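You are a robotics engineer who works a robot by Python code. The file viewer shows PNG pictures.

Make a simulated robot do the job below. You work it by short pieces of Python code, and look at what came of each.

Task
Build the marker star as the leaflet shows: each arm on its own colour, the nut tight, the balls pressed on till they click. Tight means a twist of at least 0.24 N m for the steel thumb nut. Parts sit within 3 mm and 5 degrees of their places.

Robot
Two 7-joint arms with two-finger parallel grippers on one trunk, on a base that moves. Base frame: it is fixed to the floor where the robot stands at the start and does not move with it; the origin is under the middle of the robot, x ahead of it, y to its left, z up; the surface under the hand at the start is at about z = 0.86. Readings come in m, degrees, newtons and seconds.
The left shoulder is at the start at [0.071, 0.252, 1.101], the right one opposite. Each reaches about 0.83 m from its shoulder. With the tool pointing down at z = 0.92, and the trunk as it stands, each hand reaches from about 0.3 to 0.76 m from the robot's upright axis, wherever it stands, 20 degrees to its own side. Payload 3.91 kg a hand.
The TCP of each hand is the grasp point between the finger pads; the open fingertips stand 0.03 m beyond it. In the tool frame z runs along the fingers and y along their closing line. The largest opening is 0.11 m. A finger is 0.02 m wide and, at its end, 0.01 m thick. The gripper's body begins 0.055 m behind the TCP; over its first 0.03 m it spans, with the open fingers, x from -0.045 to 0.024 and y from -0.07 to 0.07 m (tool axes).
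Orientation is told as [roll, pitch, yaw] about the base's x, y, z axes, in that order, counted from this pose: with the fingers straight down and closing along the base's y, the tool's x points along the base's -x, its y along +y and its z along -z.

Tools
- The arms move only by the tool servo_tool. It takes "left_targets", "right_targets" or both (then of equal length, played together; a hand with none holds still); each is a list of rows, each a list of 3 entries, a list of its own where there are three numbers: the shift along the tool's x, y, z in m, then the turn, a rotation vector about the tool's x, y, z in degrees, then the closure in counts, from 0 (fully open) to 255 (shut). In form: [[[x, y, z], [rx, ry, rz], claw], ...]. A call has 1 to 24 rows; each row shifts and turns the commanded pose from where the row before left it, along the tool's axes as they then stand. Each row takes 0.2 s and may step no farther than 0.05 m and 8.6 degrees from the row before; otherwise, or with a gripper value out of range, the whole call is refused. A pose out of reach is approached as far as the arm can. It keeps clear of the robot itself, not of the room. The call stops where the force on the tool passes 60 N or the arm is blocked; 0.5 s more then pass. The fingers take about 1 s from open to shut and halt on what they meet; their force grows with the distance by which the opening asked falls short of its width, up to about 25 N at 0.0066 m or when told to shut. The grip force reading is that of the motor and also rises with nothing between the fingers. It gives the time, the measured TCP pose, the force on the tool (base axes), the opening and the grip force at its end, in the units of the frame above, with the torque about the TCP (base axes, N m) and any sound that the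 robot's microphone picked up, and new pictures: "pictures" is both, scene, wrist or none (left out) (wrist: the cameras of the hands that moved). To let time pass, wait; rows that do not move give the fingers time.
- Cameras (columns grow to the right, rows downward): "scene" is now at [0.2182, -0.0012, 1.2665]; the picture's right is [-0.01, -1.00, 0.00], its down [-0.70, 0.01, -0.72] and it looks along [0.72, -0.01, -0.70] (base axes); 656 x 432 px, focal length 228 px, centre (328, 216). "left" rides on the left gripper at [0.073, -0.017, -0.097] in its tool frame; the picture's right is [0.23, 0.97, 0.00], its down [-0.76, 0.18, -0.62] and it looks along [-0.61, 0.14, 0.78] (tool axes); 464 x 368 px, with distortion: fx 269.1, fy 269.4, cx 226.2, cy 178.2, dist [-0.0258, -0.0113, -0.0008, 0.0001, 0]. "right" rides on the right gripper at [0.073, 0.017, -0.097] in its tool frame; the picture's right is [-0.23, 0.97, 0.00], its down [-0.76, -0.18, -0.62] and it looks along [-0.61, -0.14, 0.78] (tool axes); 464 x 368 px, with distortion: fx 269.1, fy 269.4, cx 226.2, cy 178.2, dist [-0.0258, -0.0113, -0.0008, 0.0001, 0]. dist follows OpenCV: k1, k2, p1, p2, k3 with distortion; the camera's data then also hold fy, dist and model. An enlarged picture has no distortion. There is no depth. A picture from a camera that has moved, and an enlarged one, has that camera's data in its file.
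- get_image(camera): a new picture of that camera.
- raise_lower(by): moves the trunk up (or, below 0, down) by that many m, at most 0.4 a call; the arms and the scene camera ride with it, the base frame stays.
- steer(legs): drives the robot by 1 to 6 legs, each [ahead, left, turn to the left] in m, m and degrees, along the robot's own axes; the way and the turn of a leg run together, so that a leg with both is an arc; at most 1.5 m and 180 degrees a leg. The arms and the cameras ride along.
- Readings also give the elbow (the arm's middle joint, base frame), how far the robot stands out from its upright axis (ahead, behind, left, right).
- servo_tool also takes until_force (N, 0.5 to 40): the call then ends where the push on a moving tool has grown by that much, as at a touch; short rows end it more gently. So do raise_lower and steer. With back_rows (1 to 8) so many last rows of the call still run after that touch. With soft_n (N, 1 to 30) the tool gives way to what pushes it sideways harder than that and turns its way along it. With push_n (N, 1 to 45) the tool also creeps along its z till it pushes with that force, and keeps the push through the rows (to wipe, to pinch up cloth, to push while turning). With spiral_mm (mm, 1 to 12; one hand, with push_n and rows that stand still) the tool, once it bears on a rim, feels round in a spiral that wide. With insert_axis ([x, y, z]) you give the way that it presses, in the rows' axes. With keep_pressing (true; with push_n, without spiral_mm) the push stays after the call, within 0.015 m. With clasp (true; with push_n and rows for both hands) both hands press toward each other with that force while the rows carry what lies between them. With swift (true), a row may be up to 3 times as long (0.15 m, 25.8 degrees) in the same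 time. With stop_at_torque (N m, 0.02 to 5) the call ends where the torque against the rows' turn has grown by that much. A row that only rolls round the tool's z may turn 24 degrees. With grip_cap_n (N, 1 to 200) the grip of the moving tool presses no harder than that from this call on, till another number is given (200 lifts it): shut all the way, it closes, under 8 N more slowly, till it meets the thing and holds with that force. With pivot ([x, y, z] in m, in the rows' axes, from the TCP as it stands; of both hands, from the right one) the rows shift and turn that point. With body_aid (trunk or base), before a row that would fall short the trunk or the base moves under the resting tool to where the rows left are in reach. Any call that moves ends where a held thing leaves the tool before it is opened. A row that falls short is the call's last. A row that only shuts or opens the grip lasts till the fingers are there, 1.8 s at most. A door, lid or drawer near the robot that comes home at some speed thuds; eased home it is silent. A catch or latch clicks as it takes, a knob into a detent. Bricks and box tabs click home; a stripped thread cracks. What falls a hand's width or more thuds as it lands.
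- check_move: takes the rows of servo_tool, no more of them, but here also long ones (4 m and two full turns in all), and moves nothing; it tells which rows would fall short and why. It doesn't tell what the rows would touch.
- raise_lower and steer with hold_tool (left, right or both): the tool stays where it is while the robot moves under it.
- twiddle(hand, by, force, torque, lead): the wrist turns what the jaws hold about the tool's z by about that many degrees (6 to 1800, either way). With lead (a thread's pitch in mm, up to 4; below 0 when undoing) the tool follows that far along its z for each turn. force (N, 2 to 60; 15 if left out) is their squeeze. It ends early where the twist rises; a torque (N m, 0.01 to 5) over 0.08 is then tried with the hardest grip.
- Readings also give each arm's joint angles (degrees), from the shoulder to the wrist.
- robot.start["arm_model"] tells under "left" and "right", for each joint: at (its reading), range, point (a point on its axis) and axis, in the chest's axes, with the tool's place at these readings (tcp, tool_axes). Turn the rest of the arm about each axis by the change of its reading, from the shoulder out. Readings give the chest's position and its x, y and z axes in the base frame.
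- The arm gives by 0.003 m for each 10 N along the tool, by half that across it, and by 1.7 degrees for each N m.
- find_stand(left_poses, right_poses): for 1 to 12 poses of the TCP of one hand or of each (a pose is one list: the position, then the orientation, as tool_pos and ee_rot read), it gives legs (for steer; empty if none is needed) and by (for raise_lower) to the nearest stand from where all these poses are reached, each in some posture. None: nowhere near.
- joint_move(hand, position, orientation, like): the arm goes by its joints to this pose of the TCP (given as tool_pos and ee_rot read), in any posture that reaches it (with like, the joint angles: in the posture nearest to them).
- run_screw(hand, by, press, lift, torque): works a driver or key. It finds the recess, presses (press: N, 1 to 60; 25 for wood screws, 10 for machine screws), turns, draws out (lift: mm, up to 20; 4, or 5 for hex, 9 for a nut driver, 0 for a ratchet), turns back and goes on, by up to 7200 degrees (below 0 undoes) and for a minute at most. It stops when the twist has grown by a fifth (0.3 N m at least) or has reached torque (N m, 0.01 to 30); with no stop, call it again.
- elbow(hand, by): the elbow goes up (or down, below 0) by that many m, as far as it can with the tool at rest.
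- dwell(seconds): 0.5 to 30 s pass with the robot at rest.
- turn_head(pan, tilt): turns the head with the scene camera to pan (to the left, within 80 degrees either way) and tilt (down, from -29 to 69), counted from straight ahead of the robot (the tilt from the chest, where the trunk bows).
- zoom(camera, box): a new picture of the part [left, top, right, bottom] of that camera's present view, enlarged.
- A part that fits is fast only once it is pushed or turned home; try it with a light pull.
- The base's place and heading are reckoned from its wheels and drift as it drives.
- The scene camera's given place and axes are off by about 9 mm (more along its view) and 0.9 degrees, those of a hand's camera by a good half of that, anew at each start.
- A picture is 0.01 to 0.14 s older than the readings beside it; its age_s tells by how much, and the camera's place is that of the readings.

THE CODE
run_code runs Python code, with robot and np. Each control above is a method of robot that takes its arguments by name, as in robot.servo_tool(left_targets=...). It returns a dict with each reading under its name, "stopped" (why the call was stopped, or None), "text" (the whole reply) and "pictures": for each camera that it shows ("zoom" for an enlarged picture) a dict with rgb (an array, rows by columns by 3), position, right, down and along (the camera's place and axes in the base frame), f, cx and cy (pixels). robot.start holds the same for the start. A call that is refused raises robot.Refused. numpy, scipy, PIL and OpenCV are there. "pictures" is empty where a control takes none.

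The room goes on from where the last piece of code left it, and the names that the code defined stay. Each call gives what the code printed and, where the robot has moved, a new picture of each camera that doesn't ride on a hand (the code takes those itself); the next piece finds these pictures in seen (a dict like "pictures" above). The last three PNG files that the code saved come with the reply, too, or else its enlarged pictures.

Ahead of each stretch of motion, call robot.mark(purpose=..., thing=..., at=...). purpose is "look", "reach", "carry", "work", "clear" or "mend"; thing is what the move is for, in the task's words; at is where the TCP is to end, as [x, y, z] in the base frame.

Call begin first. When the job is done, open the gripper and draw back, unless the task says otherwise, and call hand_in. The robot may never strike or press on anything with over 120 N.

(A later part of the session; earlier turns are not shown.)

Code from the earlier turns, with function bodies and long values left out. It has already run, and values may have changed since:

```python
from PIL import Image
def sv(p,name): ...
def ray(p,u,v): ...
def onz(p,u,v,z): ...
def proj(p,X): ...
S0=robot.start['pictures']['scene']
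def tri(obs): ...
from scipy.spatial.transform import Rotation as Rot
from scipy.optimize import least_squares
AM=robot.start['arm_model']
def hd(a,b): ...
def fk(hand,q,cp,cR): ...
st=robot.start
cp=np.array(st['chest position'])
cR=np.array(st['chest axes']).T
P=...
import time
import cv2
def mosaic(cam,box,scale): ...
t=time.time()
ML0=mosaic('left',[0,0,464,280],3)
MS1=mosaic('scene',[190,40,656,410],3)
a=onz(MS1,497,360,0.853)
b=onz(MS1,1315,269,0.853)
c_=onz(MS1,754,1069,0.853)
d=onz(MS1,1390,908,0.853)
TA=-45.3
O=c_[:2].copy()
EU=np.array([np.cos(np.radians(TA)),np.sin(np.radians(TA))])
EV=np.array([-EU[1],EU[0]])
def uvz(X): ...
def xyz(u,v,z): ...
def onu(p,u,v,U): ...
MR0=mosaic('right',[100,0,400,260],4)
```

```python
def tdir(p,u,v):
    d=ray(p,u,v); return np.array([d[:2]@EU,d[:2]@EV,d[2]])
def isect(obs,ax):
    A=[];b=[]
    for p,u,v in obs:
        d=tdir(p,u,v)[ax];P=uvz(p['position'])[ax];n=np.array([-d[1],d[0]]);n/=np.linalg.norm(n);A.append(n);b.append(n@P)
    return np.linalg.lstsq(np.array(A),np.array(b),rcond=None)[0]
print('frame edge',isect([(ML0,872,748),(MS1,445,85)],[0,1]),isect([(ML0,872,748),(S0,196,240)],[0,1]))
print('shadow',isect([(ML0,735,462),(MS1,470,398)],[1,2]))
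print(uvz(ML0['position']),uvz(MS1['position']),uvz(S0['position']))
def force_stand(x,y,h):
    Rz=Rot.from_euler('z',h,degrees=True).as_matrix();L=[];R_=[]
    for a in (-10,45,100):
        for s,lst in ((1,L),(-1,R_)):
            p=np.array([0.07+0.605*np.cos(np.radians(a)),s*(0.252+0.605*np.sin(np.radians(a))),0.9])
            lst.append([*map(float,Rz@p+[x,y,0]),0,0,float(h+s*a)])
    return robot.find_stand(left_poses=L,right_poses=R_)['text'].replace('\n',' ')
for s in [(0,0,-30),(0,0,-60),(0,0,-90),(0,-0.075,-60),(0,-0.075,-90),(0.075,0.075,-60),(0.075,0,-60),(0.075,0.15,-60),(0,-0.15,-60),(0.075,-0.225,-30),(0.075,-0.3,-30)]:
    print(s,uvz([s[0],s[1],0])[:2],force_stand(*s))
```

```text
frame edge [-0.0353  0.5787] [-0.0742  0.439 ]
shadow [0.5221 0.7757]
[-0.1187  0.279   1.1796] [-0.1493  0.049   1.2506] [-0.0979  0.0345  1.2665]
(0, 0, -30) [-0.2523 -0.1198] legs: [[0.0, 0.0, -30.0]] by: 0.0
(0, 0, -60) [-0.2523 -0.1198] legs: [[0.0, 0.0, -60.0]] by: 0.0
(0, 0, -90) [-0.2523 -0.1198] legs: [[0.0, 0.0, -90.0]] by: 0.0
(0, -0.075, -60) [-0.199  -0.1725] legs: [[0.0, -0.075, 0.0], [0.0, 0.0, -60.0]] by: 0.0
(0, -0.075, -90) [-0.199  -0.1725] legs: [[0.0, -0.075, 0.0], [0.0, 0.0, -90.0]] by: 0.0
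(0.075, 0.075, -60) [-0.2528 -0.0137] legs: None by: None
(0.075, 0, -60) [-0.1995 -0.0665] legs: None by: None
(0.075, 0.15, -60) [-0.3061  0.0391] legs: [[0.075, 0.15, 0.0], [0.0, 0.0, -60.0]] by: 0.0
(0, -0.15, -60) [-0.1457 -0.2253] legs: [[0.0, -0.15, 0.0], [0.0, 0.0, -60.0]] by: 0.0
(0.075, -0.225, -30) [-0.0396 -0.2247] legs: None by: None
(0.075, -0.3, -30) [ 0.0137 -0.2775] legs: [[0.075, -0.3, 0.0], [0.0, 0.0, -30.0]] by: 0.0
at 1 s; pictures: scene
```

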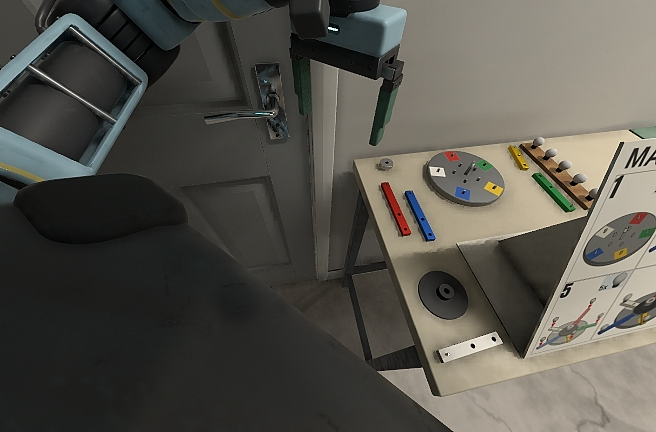

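```python
D0=np.diag([-1.,1,-1])
def RPY(r,p,y): return Rot.from_euler('xyz',[r,p,y],degrees=True).as_matrix()@D0
def toRPY(R): return Rot.from_matrix(R@D0).as_euler('xyz',degrees=True)
def Rz(a): return Rot.from_euler('z',a,degrees=True).as_matrix()
CR0=cR.copy(); CP0=cp-np.array([0.0014,-0.0014,0])
def chest(x,y,h,by=0): return Rz(h)@CP0+[x,y,by], Rz(h)@CR0
def rod(a,t):
    K=np.array([[0,-a[2],a[1]],[a[2],0,-a[0]],[-a[1],a[0],0]]);return np.eye(3)+np.sin(t)*K+(1-np.cos(t))*K@K
_m=AM['left'];_P=np.array(_m['point']);_A=np.array(_m['axis']);_A/=np.linalg.norm(_A,axis=1)[:,None];_at=np.array(_m['at']);LIM=np.array(_m['range'])
_TR=Rot.from_matrix(np.array(_m['tool_axes']).T).as_matrix()
def fkj(q,C):
    R=C[1].copy();t=C[0].copy();pts=[];ax=[]
    for i in range(7):
        pts.append(R@_P[i]+t);ax.append(R@_A[i]);Ri=rod(_A[i],np.radians(q[i]-_at[i]));t=R@(_P[i]-Ri@_P[i])+t;R=R@Ri
    tcp=R@np.array(_m['tcp'])+t;pts=np.array(pts);ax=np.array(ax)
    return tcp,R@_TR,pts,np.vstack([np.cross(ax,tcp-pts).T,ax.T])
def swivel(pts):
    s,e,w=pts[1],pts[3],pts[5];n=(w-s)/np.linalg.norm(w-s);l=np.cross([0,0,1],n);l/=np.linalg.norm(l);up=np.cross(n,l)
    return np.degrees(np.arctan2((e-s)@up,(e-s)@l))
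def ik(q0,C,p,R,sw=None):
    def f(q):
        t,TR,pts,J=fkj(q,C)
        r=[*(t-p)*1000,*Rot.from_matrix(TR@R.T).as_rotvec()*300]
        r+= [(swivel(pts)-sw)*0.1,*(q-q0)*0.0005] if sw is not None else list((q-q0)*0.02)
        return r
    q0=np.clip(np.array(q0,float),LIM[:,0]+0.01,LIM[:,1]-0.01)
    s=least_squares(f,q0,bounds=(LIM[:,0],LIM[:,1]));return s.x,np.linalg.norm(s.fun[:6])
WALL=0.52
def dleaf(X):
    u,v,z=uvz(X);a=np.array([0.02,0.853]);b=np.array([0.174,1.127]);q=np.array([v,z]);t=np.clip((q-a)@(b-a)/((b-a)@(b-a)),0,1)
    return np.hypot(np.linalg.norm(q-a-t*(b-a)),max(0.136-u,0,u-0.55))
def dwall(X):
    u,v,z=uvz(X);d=min(WALL-v,np.hypot(0.495-v,max(u+0.06,0)))
    return min(d,np.linalg.norm([max(-0.31-u,0,u+0.18),v-0.447,z-1.024])-0.012)
def clear(q,C):
    t,TR,pts,J=fkj(q,C);S=[]
    for k in np.linspace(0,1,8):
        S+=[(pts[1]+(pts[3]-pts[1])*k,0.065+0.008*k,'up'),(pts[3]+(pts[5]-pts[3])*k,0.073-0.023*k,'fore')]
    for zz in (-0.16,-0.13,-0.11): S.append((t+TR@[0,0,zz],0.047,'wr'))
    for x in (-0.045,0.024):
        for y in (-0.07,0,0.07):
            for zz in (-0.055,-0.085): S.append((t+TR@[x,y,zz],0.0,'body'))
    S.append((t+TR@[0.073,-0.017,-0.1],0.028,'cam'))
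    a=min((dleaf(X)-r,n) for X,r,n in S);b=min((dwall(X)-r,n) for X,r,n in S)
    return (round(float(a[0]),3),a[1]),(round(float(b[0]),3),b[1])
q0=np.array(st['left_joint angles'])
PP=dict(white=([0.345,-0.11,0.885],-42,0),disc=([0.4,-0.045,0.895],-45,0),red=([0.492,0.069,0.885],45,0),blue=([0.51,0.024,0.885],-136,0),nut=([0.63,0.18,0.885],0,0),base=(xyz(0.22,0.34,0.93),-45,0),yel=([0.838,-0.1,0.885],29,0),grn=([0.789,-0.158,0.885],-135,0),b1=([0.89,-0.113,0.91],-30,-20),b5=([0.7675,-0.234,0.91],-60,-20))
for S_ in [(0,-0.06,-32,0.08),(0,-0.06,-58,0.08),(0,-0.02,-58,0.08)]:
    C=chest(*S_);print(S_,uvz(fkj(q0,C)[2][1]))
    for n,(p,y,pi) in PP.items():
        q,e=ik(np.array([110,40,-90,90,90,-90,0.]),C,np.array(p),RPY(0,pi,y),15);print('  ',n,np.round(q),round(e,1),clear(q,C))
```

```text
(0, -0.06, -32, 0.08) [-0.2001  0.0998  1.1809]
   white [ 124.   36. -118.  137.   73.  -70.   93.] 0.0 ((0.021, 'fore'), (0.113, 'up'))
   disc [ 127.   55. -120.  139.   74.  -71.   73.] 0.0 ((0.026, 'fore'), (0.023, 'up'))
   red [ 139.   80. -133.  131.   76.  -70.  129.] 0.0 ((0.094, 'cam'), (-0.012, 'up'))
   blue [ 129.   71. -122.  125.   79.  -70.  -49.] 0.0 ((0.06, 'fore'), (-0.007, 'up'))
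   nut [ 143.   86. -134.  101.   88.  -70.   47.] 0.0 ((0.245, 'fore'), (-0.016, 'body'))
   base [ 129.   58. -114.   92.   95.  -74.   19.] 0.0 ((0.116, 'fore'), (0.015, 'up'))
   yel [110.  18. -89.  11.  90. -77.  53.] 39.3 ((0.012, 'up'), (0.069, 'body'))
   grn [ 110.   12.  -90.   11.   90.  -79. -104.] 19.2 ((-0.023, 'up'), (0.096, 'cam'))
   b1 [111.  20. -89.  11.  93. -59.  -8.] 30.1 ((0.02, 'up'), (0.027, 'body'))
   b5 [ 116.   21. -105.   38.  106.  -57.  -14.] 0.0 ((0.024, 'fore'), (0.178, 'body'))
(0, -0.06, -58, 0.08) [-0.0863  0.0692  1.1809]
   white [ 104.   70. -107.  144.   66.  -77.   93.] 58.9 ((-0.04, 'fore'), (0.112, 'up'))
   disc [ 55.  99. -61. 144.  71. -63.  64.] 60.0 ((-0.025, 'fore'), (0.04, 'up'))
   red [ 115.  132. -114.  142.   70.  -71.  115.] 0.0 ((0.094, 'cam'), (0.05, 'up'))
   blue [ 114.  121. -111.  139.   71.  -71.  -57.] 0.0 ((0.06, 'fore'), (0.028, 'up'))
   nut [ 116.  130. -108.  108.   86.  -70.   36.] 0.0 ((0.187, 'up'), (-0.016, 'body'))
   base [ 95. 106. -83. 111.  91. -73.  18.] 0.0 ((0.116, 'fore'), (0.02, 'up'))
   yel [110.  69. -99.  49.  99. -75.  66.] 0.0 ((0.046, 'up'), (0.052, 'body'))
   grn [ 115.   70. -104.   64.   97.  -73.  -83.] 0.0 ((0.049, 'up'), (0.089, 'cam'))
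   b1 [ 114.   74. -102.   54.   96.  -55.    9.] 0.0 ((0.064, 'up'), (0.013, 'body'))
   b5 [ 124.   73. -112.   80.   93.  -53.    5.] 0.0 ((0.061, 'fore'), (0.103, 'up'))
(0, -0.02, -58, 0.08) [-0.1148  0.0973  1.1809]
   white [ 119.   61. -120.  144.   68.  -73.  102.] 33.7 ((-0.037, 'fore'), (0.118, 'up'))
   disc [ 38.  87. -36. 144.  70. -78.  70.] 45.6 ((-0.024, 'fore'), (0.021, 'up'))
   red [ 114.  124. -113.  143.   69.  -71.  125.] 0.0 ((0.094, 'cam'), (0.004, 'up'))
   blue [ 111.  112. -109.  139.   72.  -71.  -49.] 0.0 ((0.06, 'fore'), (-0.008, 'up'))
   nut [ 116.  126. -108.  111.   85.  -70.   43.] 0.0 ((0.203, 'up'), (-0.016, 'body'))
   base [ 83. 101. -70. 110.  91. -73.  23.] 0.0 ((0.116, 'fore'), (-0.004, 'up'))
   yel [ 111.   63. -100.   44.  100.  -75.   67.] 0.0 ((0.06, 'up'), (0.052, 'body'))
   grn [ 115.   63. -103.   58.   98.  -74.  -83.] 0.0 ((0.061, 'up'), (0.089, 'cam'))
   b1 [ 114.   68. -102.   50.   96.  -56.   11.] 0.0 ((0.08, 'up'), (0.013, 'body'))
   b5 [ 121.   67. -109.   75.   93.  -53.    6.] 0.0 ((0.061, 'fore'), (0.097, 'up'))
at 1 s; pictures: none, as the robot has not moved
```

```python
LAST=None
def brief(r):
    global LAST; LAST=r
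    print('t',r['time'],'stop',r['stopped'],'pos',r['left_tool_pos'],'uv',np.round(uvz(r['left_tool_pos'])[:2],4),'rot',r['left_ee_rot'],'F',r['left_force'],'T',r['left_wrist_torque'],'w',r['left_grip_width'],'gf',r['left_gripper_force'])
    print('   q',r['left_joint angles'],'elbow uv',np.round(uvz(r['left_elbow']),3),{k:v for k,v in r.items() if k not in st and k!='pictures'})
robot.mark(purpose="reach",thing="marker star base",at=[0.451,0.2017,1.19])
r=robot.raise_lower(by=0.11); brief(r); print(r['text'])
```

```text
t 3.4 stop None pos [0.453, 0.2013, 1.1902] uv [-0.0767  0.3438] rot [0.0, 0.3, -0.1] F [0.8, -0.4, -0.2] T [0.0, -0.01, 0.02] w 0.1097 gf 0.0
   q [109.2, 39.0, -65.6, 102.0, 98.4, -115.1, 65.3] elbow uv [-0.347  0.412  1.247] {}
time: 3.4
left_tool_pos: [0.453, 0.2013, 1.1902]
left_ee_rot: [0.0, 0.3, -0.1]
left_force: [0.8, -0.4, -0.2]
left_wrist_torque: [0.0, -0.01, 0.02]
left_grip_width: 0.1097
left_gripper_force: 0.0
left_joint angles: [109.2, 39.0, -65.6, 102.0, 98.4, -115.1, 65.3]
left_elbow: [0.3114, 0.4409, 1.2466]
right_tool_pos: [0.388, -0.1942, 1.2725]
right_ee_rot: [0.0, 0.2, 0.0]
right_force: [0.5, 0.8, 0.8]
right_wrist_torque: [-0.03, 0.07, 0.0]
right_grip_width: 0.11
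right_gripper_force: 0.1
right_joint angles: [126.0, 40.7, -70.8, 106.3, -64.4, 115.1, -106.0]
right_elbow: [0.2848, -0.4481, 1.3231]
trunk travel left (down, up): [-0.475, 0.039]
robot x, y, heading: [0.0015, -0.0014, -0.0]
stands out: [0.502, 0.28, 0.517, 0.521]
chest position: [0.0164, -0.0006, 1.2265]
chest axes: [[0.9594, 0.0, -0.2821], [0.0, 1.0, 0.0], [0.2821, 0.0, 0.9594]]
head pan, tilt: [34.9, 54.9]
at 3 s; pictures: scene
```

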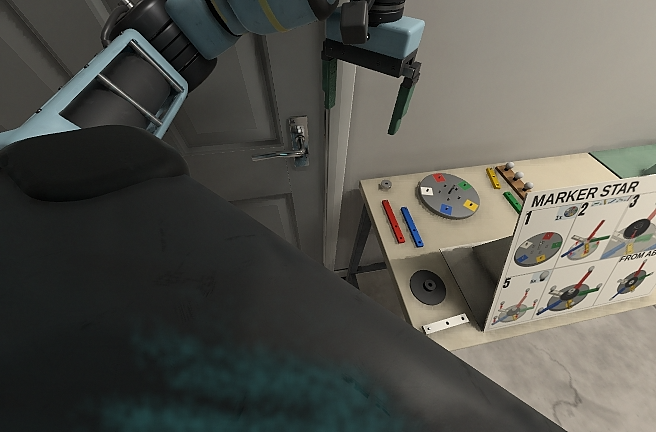

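```python
S2=seen['scene'];print({k:v for k,v in S2.items() if k!='rgb'})
M=mosaic('scene',[476,175,656,335],6); sv(M,'a.png'); MLEAF=M
MS2=mosaic('scene',[350,145,550,350],6); sv(MS2,'b.png')
ML1=mosaic('left',[0,0,240,230],5); sv(ML1,'c.png'); ML1['r']=LAST
```

```text
{'position': array([0.128 , 0.0455, 1.3794]), 'right': array([ 0.5722, -0.8201, -0.0004]), 'down': array([-0.6715, -0.4683, -0.5743]), 'along': array([ 0.4708,  0.3289, -0.8187]), 'f': 227.6, 'cx': 328.0, 'cy': 216.0, 'age_s': 0.046}
at 3 s; pictures: a.png, b.png, c.png
```

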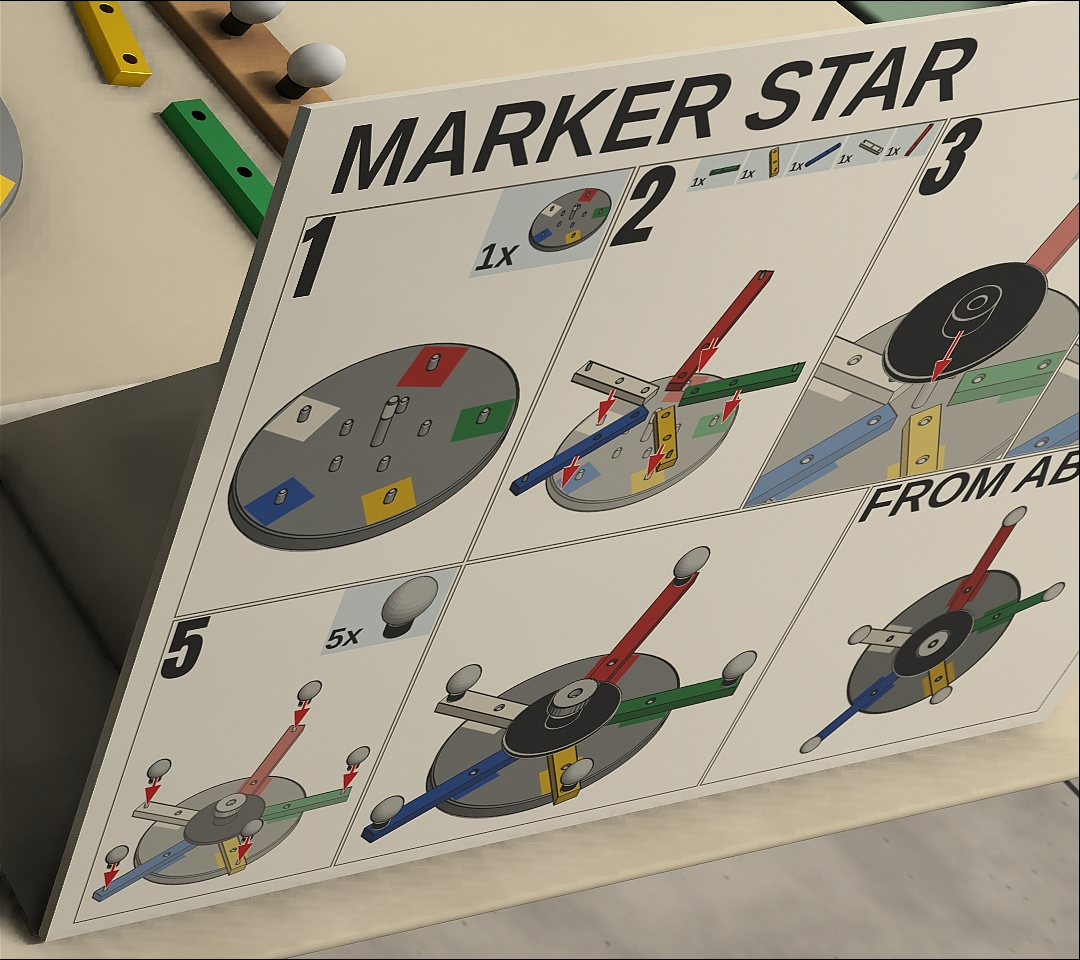

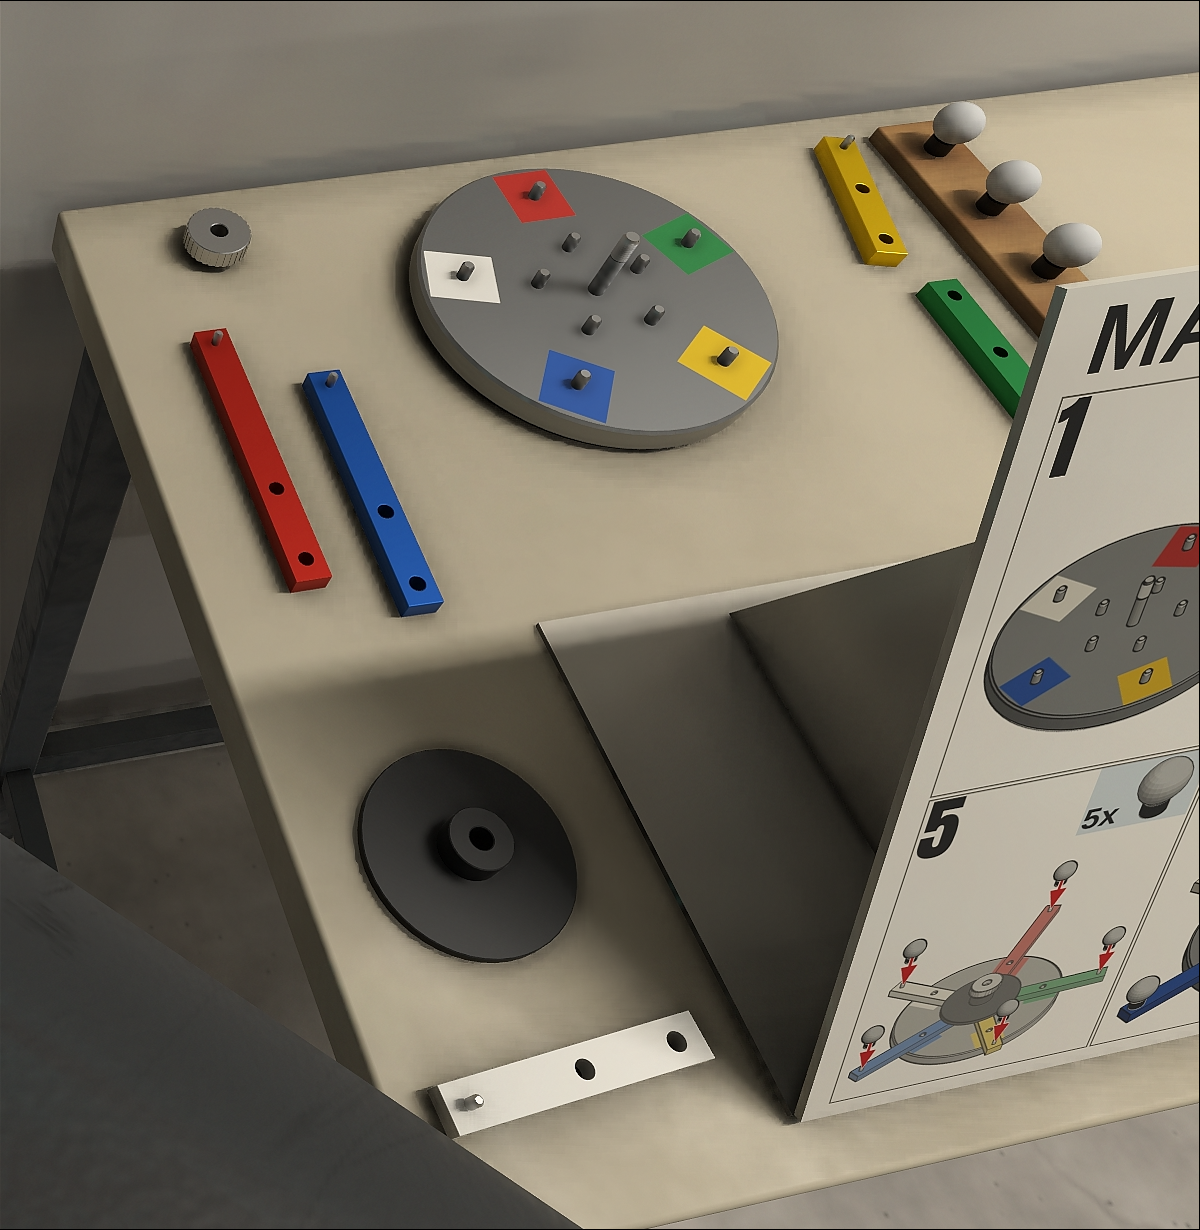

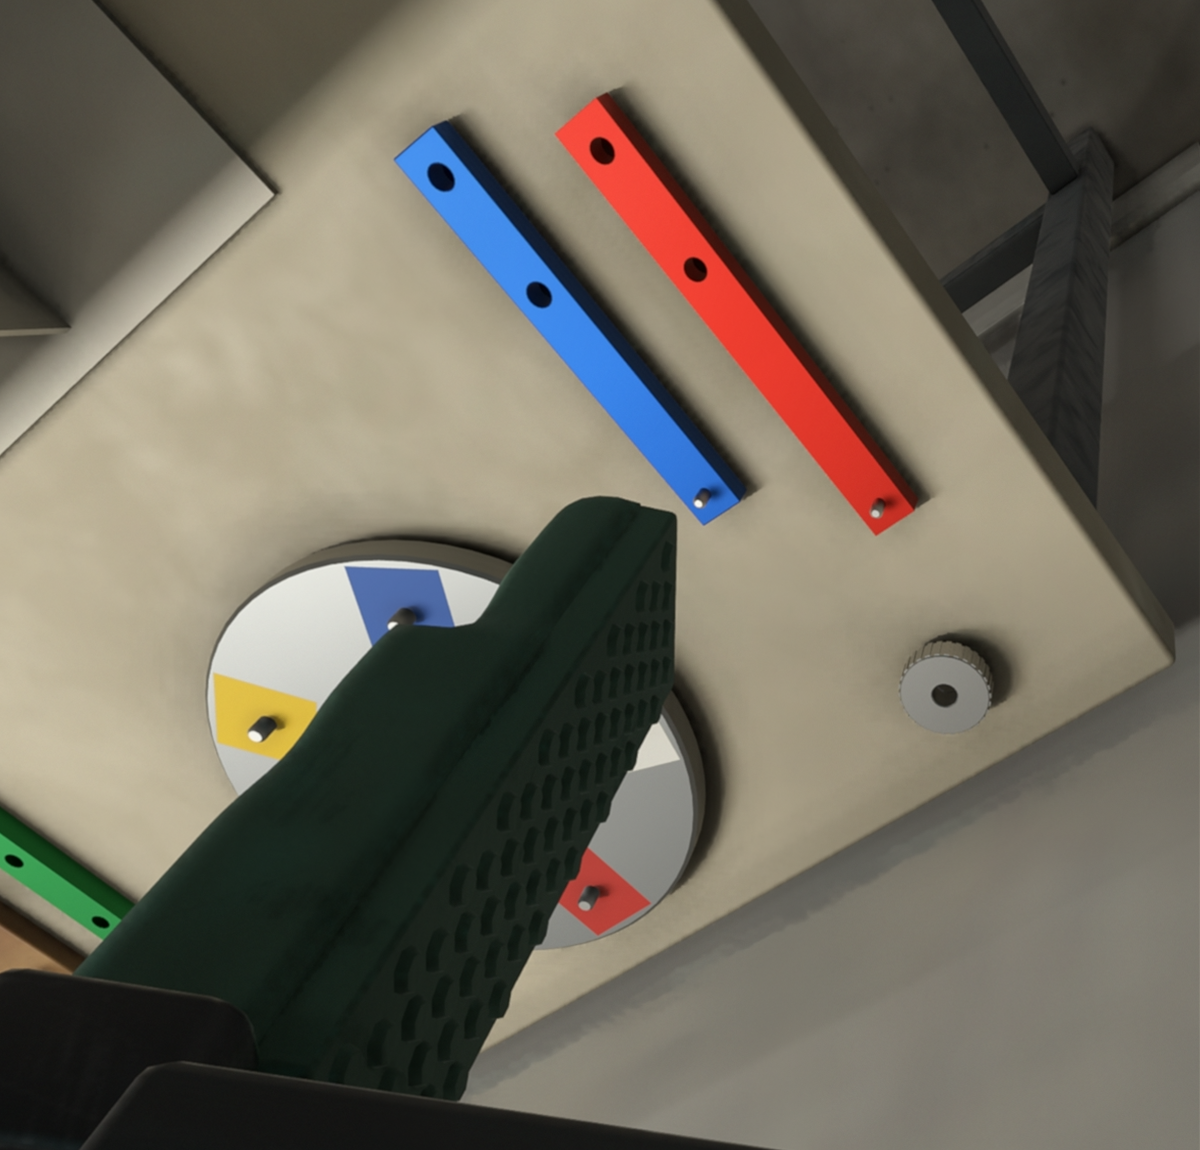

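```python
X,res=tri([(MS1,1303,308),(MS2,1067,289)]);print(uvz(X),res)
print(uvz(onu(MS2,1067,289,0.138)))
for n,uv in dict(foot_out=(1113,165),foot_near=(1090,128),sk1=(1115,198),sk2=(1199,145)).items(): print(n,uvz(onz(ML1,*uv,0)))
print('table corner',uvz(onz(ML1,1172,660,0.852)))
for U in (0.015,0.02,0.03): print('leg outer edge top, bottom',uvz(onu(ML1,1097,505,U)),uvz(onu(ML1,1113,170,U)))
print(tri([(ML0,268,151),(ML1,602,150.5)]),tri([(MS1,647,567),(MS2,306,558.5)]))
print(tri([(ML0,542,532),(ML1,944,695)]),tri([(MS1,589,367),(MS2,219,230.5)]))
```

```text
[0.129  0.1676 1.1271] [0.5 0.5]
[0.138  0.1727 1.1201]
foot_out [0.0139 0.4644 0.    ]
foot_near [0.0156 0.4307 0.    ]
sk1 [0.0259 0.487  0.    ]
sk2 [-0.0563  0.4897  0.    ]
table corner [-0.0064  0.4884  0.852 ]
leg outer edge top, bottom [0.015  0.467  0.7273] [0.015  0.4664 0.0086]
leg outer edge top, bottom [0.02   0.4741 0.7062] [ 0.02    0.4735 -0.0396]
leg outer edge top, bottom [0.03   0.4883 0.664 ] [ 0.03    0.4876 -0.136 ]
(array([0.4787, 0.0602, 0.8731]), array([0.5, 0.5])) (array([0.4485, 0.0556, 0.9037]), array([1., 1.]))
(array([0.6208, 0.1756, 0.8815]), array([0.2, 0.2])) (array([0.6089, 0.1693, 0.8839]), array([0.9, 0.9]))
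at 3 s; pictures: none, as the robot has not moved
```

```python
WALL=0.505
robot.mark(purpose="reach",thing="marker star base",at=[0.476,-0.178,1.19])
r=robot.steer(legs=[[0.012,-0.083,-34]]); brief(r); print(r['text'])
S3=r['pictures']['scene']
sv(robot.get_image(camera='left')['pictures']['left'],'a.png')
```

```text
t 5.8 stop None pos [0.4737, -0.1667, 1.1924] uv [0.1994 0.0997] rot [-0.1, 0.0, -33.8] F [-0.2, 0.7, -1.0] T [0.01, 0.0, 0.01] w 0.1097 gf 0.0
   q [109.3, 39.1, -65.5, 102.1, 98.4, -115.1, 65.4] elbow uv [0.012 0.305 1.248] {}
time: 5.8
left_tool_pos: [0.4737, -0.1667, 1.1924]
left_ee_rot: [-0.1, 0.0, -33.8]
left_force: [-0.2, 0.7, -1.0]
left_wrist_torque: [0.01, 0.0, 0.01]
left_grip_width: 0.1097
left_gripper_force: 0.0
left_joint angles: [109.3, 39.1, -65.5, 102.1, 98.4, -115.1, 65.4]
left_elbow: [0.4883, 0.1108, 1.2485]
right_tool_pos: [0.1996, -0.46, 1.2744]
right_ee_rot: [0.0, 0.0, -33.8]
right_force: [-0.1, 0.7, 0.4]
right_wrist_torque: [-0.01, 0.01, 0.01]
right_grip_width: 0.11
right_gripper_force: 0.0
right_joint angles: [126.2, 40.7, -70.8, 106.3, -64.3, 115.2, -106.0]
right_elbow: [-0.025, -0.6159, 1.3194]
trunk travel left (down, up): [-0.474, 0.04]
robot x, y, heading: [-0.0159, -0.0842, -33.8]
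stands out: [0.5, 0.28, 0.517, 0.522]
chest position: [-0.0009, -0.0924, 1.2264]
chest axes: [[0.7977, -0.5335, -0.2812], [0.5561, 0.8311, 0.0003], [0.2336, -0.1566, 0.9597]]
head pan, tilt: [34.9, 54.9]
at 6 s; pictures: scene, a.png
```

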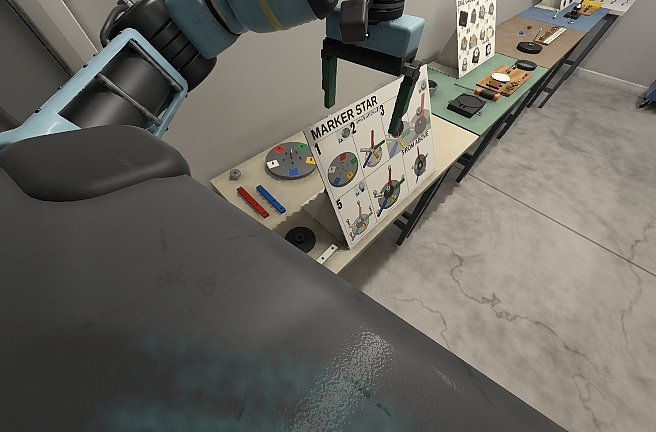

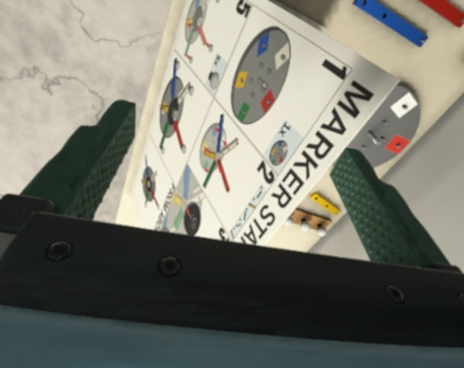

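```python
from scipy.spatial.transform import Slerp
from scipy.ndimage import gaussian_filter1d
CLAW=0
def cnt(w): return int(round(np.clip(255*(1-w/0.11),0,255)))
def cur(): return np.array(LAST['left_tool_pos']),RPY(*LAST['left_ee_rot'])
def curC(): return np.array(LAST['chest position']),Rot.from_matrix(np.array(LAST['chest axes']).T).as_matrix()
def ori(e):  # e = yaw, tilt (fingers lean forward), side lean
    return RPY(e[2] if len(e)>2 else 0,-e[1],e[0])
YAW=-33.8
def cure():
    r_,p_,y_=LAST['left_ee_rot']; y_+=360*round((YAW-y_)/360); return np.array([y_,-p_,r_])
def plan(wps,step=0.04,dstep=8.0,blend=0.03,nmin=2):
    """wps: list of (pos,(yaw,tilt[,roll])); returns eased, corner-rounded list of 6-vectors"""
    P=[np.r_[cur()[0],cure()]]+[np.r_[p,(list(e)+[0])[:3]] for p,e in wps];P=np.array(P)
    L=[max(np.linalg.norm(b[:3]-a[:3])/step,np.linalg.norm(b[3:]-a[3:])/dstep,1e-3) for a,b in zip(P[:-1],P[1:])]
    s=np.r_[0,np.cumsum(L)];T=s[-1];w=min(2*blend/step,T)*1.0
    n=max(nmin,int(np.ceil(T+w)));out=[]
    for t in np.linspace(0,T+w,n+1)[1:]:
        tt=np.clip(np.linspace(t-w,t,41),0,T);out.append([np.interp(tt,s,P[:,k]).mean() for k in range(6)])
    return np.array(out)
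def sim(path,verbose=False):
    C=curC();q=np.array(LAST['left_joint angles']);ml=(9,'');mw=(9,'');me=0
    for v in path:
        q,e=ik(q,C,v[:3],ori(v[3:]));a,b=clear(q,C);ml=min(ml,a);mw=min(mw,b);me=max(me,e)
        if verbose: print(np.round(uvz(v[:3]),3),np.round(v[3:]),np.round(q),round(e,1),a,b,round(swivel(fkj(q,C)[2])))
    print('sim rows',len(path),'leaf',ml,'wall',mw,'err',round(me,1),'q',np.round(q),'sw',round(swivel(fkj(q,C)[2])));return ml[0],mw[0],me
def torows(path,claw=None,start=None):
    p,R=cur() if start is None else start;rows=[];n=len(path)
    for i,v in enumerate(path):
        R2=ori(v[3:]);c=CLAW if claw is None else (claw[i] if hasattr(claw,'__len__') else claw)
        rows.append([[float(x) for x in R.T@(v[:3]-p)],[float(x) for x in Rot.from_matrix(R.T@R2).as_rotvec(degrees=True)],int(c)]);p=v[:3];R=R2
    return rows
def run(path,claw=None,**kw):
    global CLAW,YAW
    rows=torows(path,claw);k=int(np.ceil(len(rows)/24));m=int(np.ceil(len(rows)/k))
    for i in range(0,len(rows),m):
        r=robot.servo_tool(left_targets=rows[i:i+m],**kw);CLAW=rows[i:i+m][-1][2];YAW=path[min(i+m,len(rows))-1][3];brief(r)
        if r['stopped']: break
    q=np.array(r['left_joint angles']);print('   err mm',np.round((cur()[0]-path[-1][:3])*1000,1),'deg',np.round(cure()-path[-1][3:],1),'clear',clear(q,curC()),'sw',round(swivel(fkj(q,curC())[2])),'chest z',r['chest position'][2])
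    return r
ML2=mosaic('left',[150,0,464,260],4); ML2['r']=LAST; sv(ML2,'a.png')
M=mosaic('scene',[345,75,455,185],6); sv(M,'b.png')
pa=plan([(xyz(0.215,0.33,1.19),(-40,0)),(xyz(0.232,0.376,1.08),(-45,0)),(xyz(0.235,0.376,0.985),(-45,0))],blend=0.05)
sim(pa,True);print(robot.check_move(left_targets=torows(pa))['text'])
```

```text
[0.2   0.108 1.192] [-34.   0.  -0.] [ 109.   40.  -66.  102.   98. -115.   64.] 0.0 (0.12, 'body') (0.123, 'up') -16
[0.201 0.13  1.192] [-35.   0.  -0.] [ 110.   43.  -66.  101.   98. -115.   60.] 0.0 (0.122, 'body') (0.112, 'up') -16
[0.204 0.167 1.192] [-36.   0.  -0.] [ 110.   46.  -67.   99.   97. -115.   52.] 0.0 (0.12, 'body') (0.094, 'up') -16
[0.207 0.206 1.191] [-37.   0.  -0.] [ 110.   50.  -68.   95.   95. -115.   44.] 0.0 (0.123, 'body') (0.08, 'up') -17
[0.209 0.244 1.191] [-38.   0.  -0.] [ 111.   52.  -68.   91.   94. -115.   36.] 0.0 (0.119, 'body') (0.071, 'up') -17
[0.212 0.283 1.19 ] [-39.   0.  -0.] [ 111.   54.  -69.   86.   91. -115.   28.] 0.0 (0.124, 'body') (0.065, 'up') -17
[0.215 0.317 1.182] [-40.   0.  -0.] [ 111.   55.  -70.   82.   89. -114.   20.] 0.0 (0.131, 'body') (0.062, 'up') -17
[0.22  0.341 1.16 ] [-41.   0.  -0.] [ 109.   56.  -71.   79.   87. -111.   14.] 0.0 (0.129, 'body') (0.059, 'up') -16
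[0.225 0.357 1.126] [-43.   0.   0.] [ 106.   57.  -72.   77.   86. -107.   10.] 0.0 (0.124, 'body') (0.057, 'up') -14
[0.23  0.369 1.089] [-44.   0.   0.] [ 102.   57.  -73.   75.   84. -103.    6.] 0.0 (0.126, 'body') (0.056, 'up') -12
[0.233 0.375 1.052] [-45.   0.   0.] [ 99.  58. -74.  74.  83. -98.   4.] 0.0 (0.131, 'body') (0.056, 'up') -10
[0.234 0.376 1.016] [-45.   0.   0.] [ 95.  57. -75.  73.  83. -94.   4.] 0.0 (0.134, 'body') (0.057, 'up') -8
[0.235 0.376 0.993] [-45.   0.   0.] [ 93.  57. -76.  73.  82. -91.   4.] 0.0 (0.141, 'body') (0.058, 'up') -7
[0.235 0.376 0.985] [-45.   0.   0.] [ 92.  57. -76.  72.  82. -90.   3.] 0.0 (0.144, 'body') (0.059, 'body') -6
sim rows 14 leaf (0.119, 'body') wall (0.056, 'up') err 0.0 q [ 92.  57. -76.  72.  82. -90.   3.] sw -6
every row is in reach
at 6 s; pictures: scene, a.png, b.png
```

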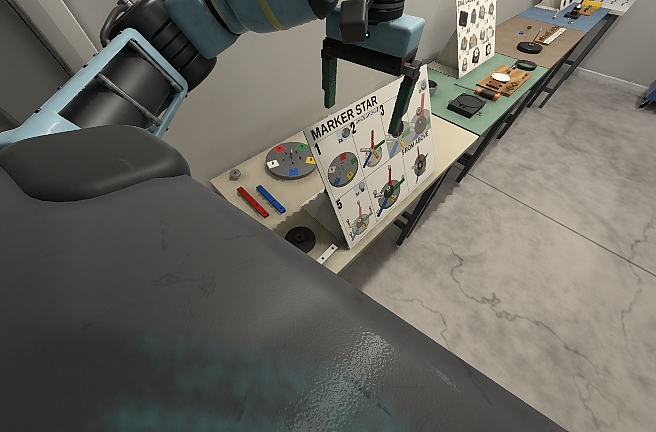

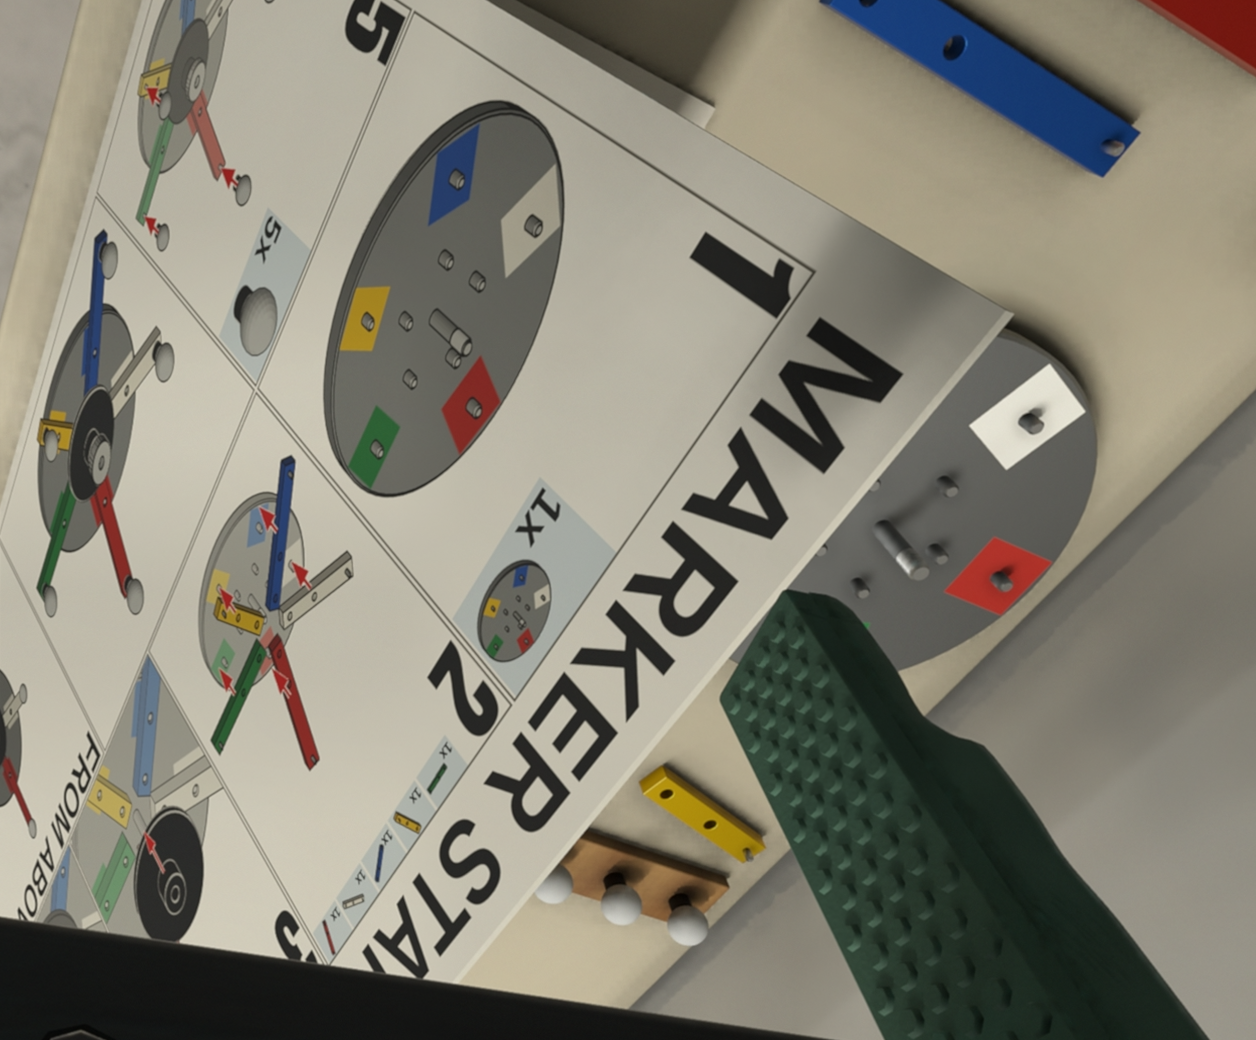

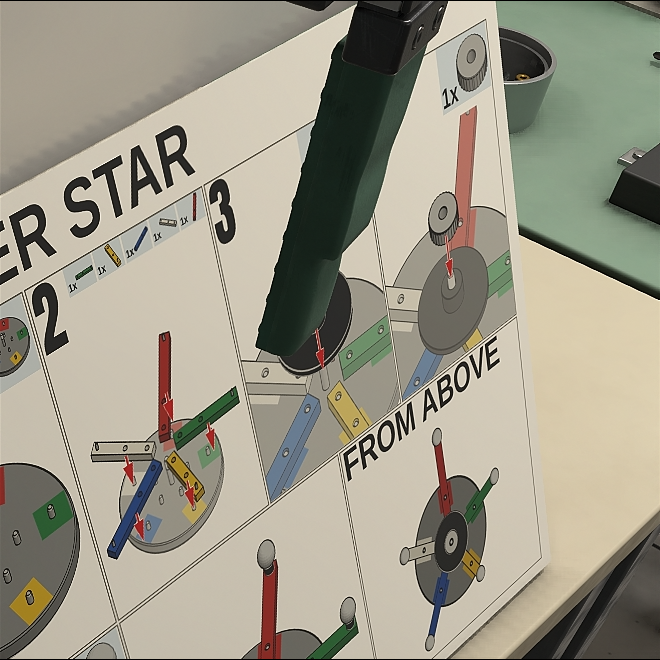

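```python
pa=plan([(xyz(0.215,0.33,1.19),(-40,0)),(xyz(0.232,0.376,1.09),(-45,0)),(xyz(0.233,0.376,1.03),(-45,0))],blend=0.05)
robot.mark(purpose="reach",thing="marker star base",at=[float(x) for x in xyz(0.235,0.376,0.92)])
r=run(pa,claw=np.linspace(0,cnt(0.08),len(pa)))
V={}
def view(name,box=(60,0,420,260),scale=4,out='a.png'):
    m=mosaic('left',list(box),scale);m['r']=LAST;V[name]=m;sv(m,f'v_{name}.png');return m
m=view('b0',(40,0,464,260),3.5)
```

```text
t 8.9 stop None pos [0.6921, 0.0037, 1.0279] uv [0.2319 0.3748] rot [0.3, 0.1, -45.0] F [0.4, 0.2, -0.1] T [0.04, 0.01, 0.01] w 0.079 gf 0.0
   q [106.2, 58.3, -90.0, 74.1, 89.7, -90.1, 4.7] elbow uv [-0.075  0.368  1.222] {"left joints allow a turn about the tool's z of": [170.0, -160.0]}
   err mm [-1.6 -0.1 -2.1] deg [ 0.  -0.1  0.3] clear ((0.131, 'body'), (0.054, 'up')) sw 0 chest z 1.2262
at 9 s; pictures: scene, v_b0.png
```

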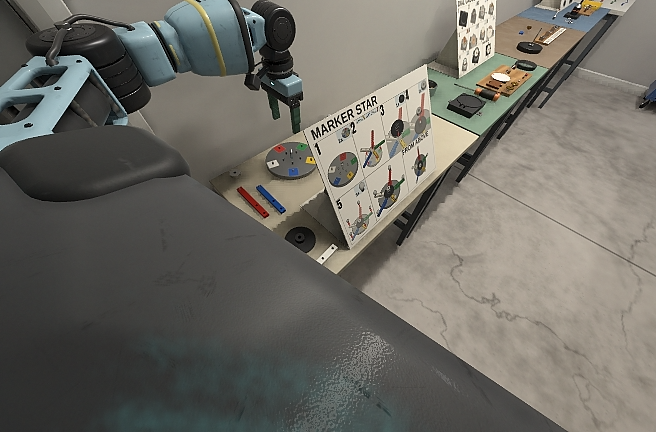

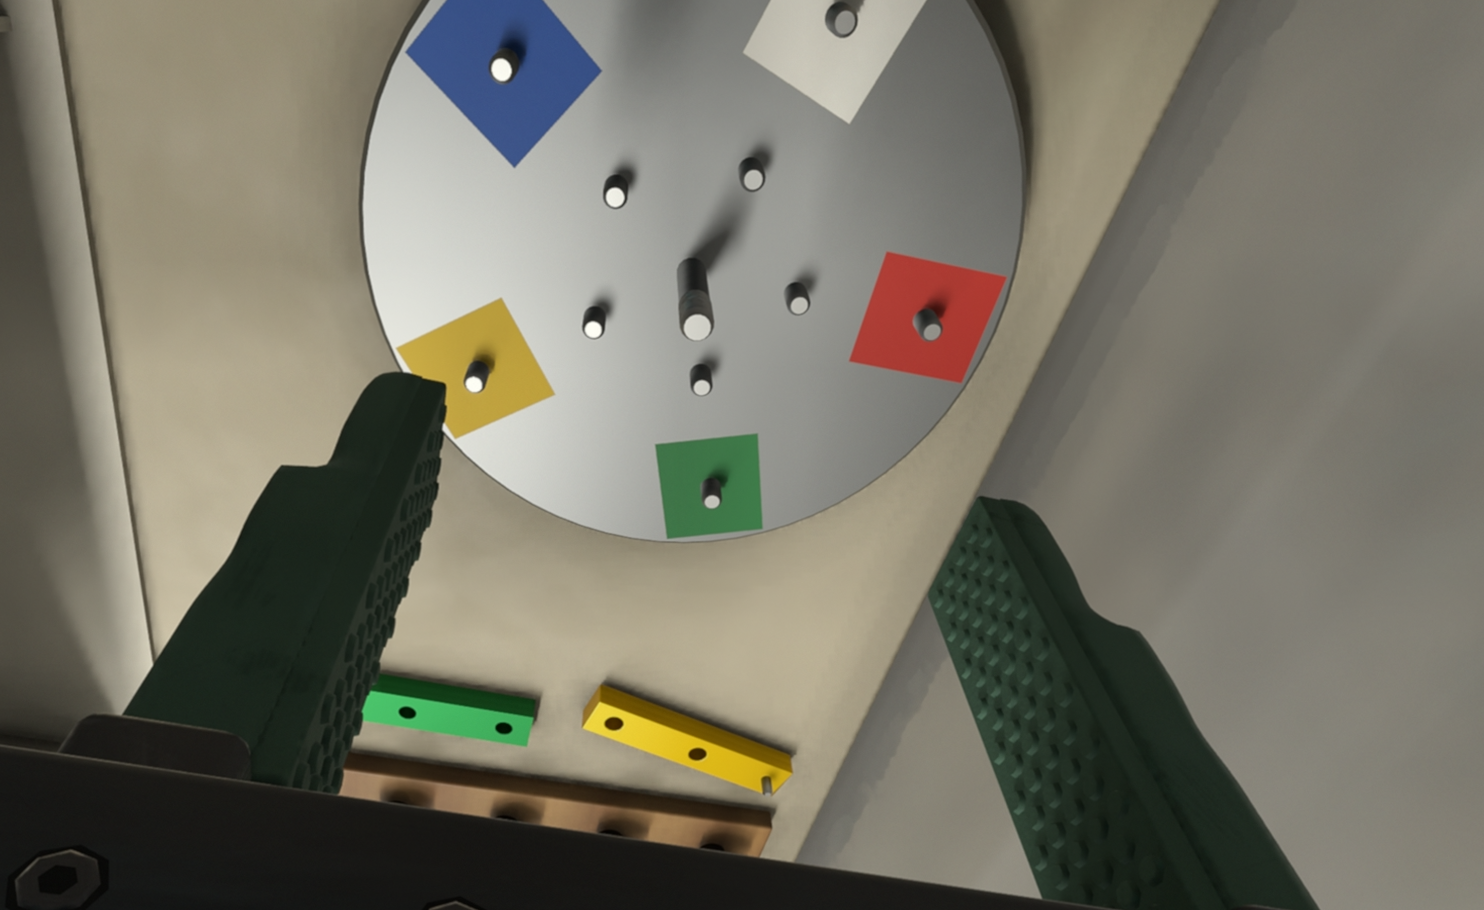

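```python
COL=['red','white','blue','yellow','green']  # counter-clockwise, 72 deg apart
def camR(p): return Rot.from_matrix(np.array([p['right'],p['down'],p['along']]).T).as_matrix()
HE=np.zeros(6)
def cam(p,he=None):
    he=HE if he is None else he;R=p['R'] if 'R' in p else p.setdefault('R',camR(p))
    return p['position']+R@he[:3], R@Rot.from_rotvec(he[3:]).as_matrix()
def prj(p,X,he=None,c=None):
    t,R=cam(p,he) if c is None else c;d=(np.atleast_2d(X)-t)@R
    return np.c_[p['cx']+p['f']*d[:,0]/d[:,2],p['cy']+p['f']*d[:,1]/d[:,2]]
def cal(p):
    t,R=cam(p);o=dict(p);o.update(position=t,right=R[:,0],down=R[:,1],along=R[:,2]);return o
def onzc(p,u,v,z): return onz(cal(p),u,v,z)
def bpt(k,r,t,z): return Rz(72*k)@np.array([r,t,z])
# manual corner picks: (k, radial index, side)
obs=[((0,0,1),(886,252)),((0,1,1),(1006,277)),((0,1,-1),(961,383)),((0,0,-1),(849,361)),
((4,0,1),(757.5,434)),((4,1,1),(762.5,529)),((4,1,-1),(667,538)),((4,0,-1),(655,444.5)),
((3,0,1),(555,394)),((3,0,-1),(501,298)),((3,1,-1),(396,348)),((3,1,1),(455,438)),
((2,0,1),(514,167)),((2,0,-1),(602,71)),((2,1,1),(405,52)),((1,0,1),(743,53)),((1,0,-1),(850,124))]
pins=[((0,0),(799,305)),((0,1),(932,331)),((1,0),(753,180)),((1,1),(845,20)),((2,0),(615,197.5)),((2,1),(501,70)),((3,0),(593,329)),((3,1),(474,383.5)),((4,0),(702,387)),((4,1),(712,501))]
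m=V['b0']
def f(x,zb):
    c=np.array([x[0],x[1],zb]);R=Rot.from_euler('xyz',[x[10],x[11],x[2]],degrees=True).as_matrix();res=[]
    for (k,i,s),uv in obs: res+=list(prj(m,c+R@bpt(k,x[3+i],s*x[5],0))[0]-uv)
    for (k,i),uv in pins: res+=list(prj(m,c+R@bpt(k,x[6+i],0,x[8]))[0]-uv)
    res+=list(prj(m,c+R@[0,0,x[9]])[0]-(697,327));return res
for zb in (0.865,0.875):
    s=least_squares(f,[0.69,0,46,0.05,0.08,0.015,0.028,0.064,0.008,0.04,0,0],args=(zb,));print(s.x,np.std(s.fun),uvz([*s.x[:2],0]))
print(tri([(m,886,252),(ML2,995,537)]),tri([(m,1006,277),(ML2,1051,563)]),tri([(m,850,124),(ML2,1006,469)]),tri([(m,614,723),(ML2,667,794)]))
for z in(0.85,0.86): print('edge',uvz(onz(m,1220,0,z)),uvz(onz(m,795,862,z)))
```

```text
[ 0.706   0.0088 46.9201  0.0505  0.085   0.0157  0.0294  0.0674  0.0086
  0.0391  0.2361  0.0358] 0.44741252049503155 [0.238  0.3882 0.    ]
[ 0.703   0.0101 46.9201  0.0485  0.0817  0.0151  0.0282  0.0648  0.0083
  0.0376  0.2361  0.0358] 0.4474125212390822 [0.235 0.387 0.   ]
(array([0.7232, 0.0563, 0.8773]), array([1.2, 1.2])) (array([0.7463, 0.0803, 0.8763]), array([0.9, 0.9])) (array([0.692 , 0.0609, 0.875 ]), array([1.1, 1.1])) (array([ 0.8321, -0.0987,  0.8709]), array([0.6, 0.6]))
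edge [0.1488 0.4992 0.85  ] [0.4933 0.5076 0.85  ]
edge [0.1492 0.494  0.86  ] [0.4811 0.5021 0.86  ]
at 9 s; pictures: none, as the robot has not moved
```

```python
WALL=0.515
pa=plan([(np.array([0.703,0.010,0.97]),(-45,0)),(np.array([0.703,0.010,0.925]),(-45,0))],step=0.025,blend=0.02)
sim(pa)
robot.mark(purpose="reach",thing="marker star base",at=[0.703,0.010,0.925])
r=run(pa,claw=np.linspace(CLAW,cnt(0.04),len(pa)))
m=view('b1',(40,0,440,260),3.5)
```

```text
sim rows 6 leaf (0.134, 'body') wall (0.054, 'up') err 0.0 q [ 96.  56. -92.  67.  89. -78.   1.] sw 6
t 10.7 stop None pos [0.7057, 0.0115, 0.9262] uv [0.2359 0.3899] rot [-0.2, 0.1, -44.9] F [0.3, -0.1, -0.1] T [-0.04, -0.03, -0.01] w 0.0402 gf 0.0
   q [96.0, 55.1, -92.3, 66.3, 89.0, -78.0, 0.3] elbow uv [-0.064  0.36   1.18 ] {"left joints allow a turn about the tool's z of": [170.0, -170.0]}
   err mm [2.7 1.5 1.2] deg [ 0.1 -0.1 -0.2] clear ((0.145, 'fore'), (0.056, 'body')) sw 6 chest z 1.227
at 11 s; pictures: scene, v_b1.png
```

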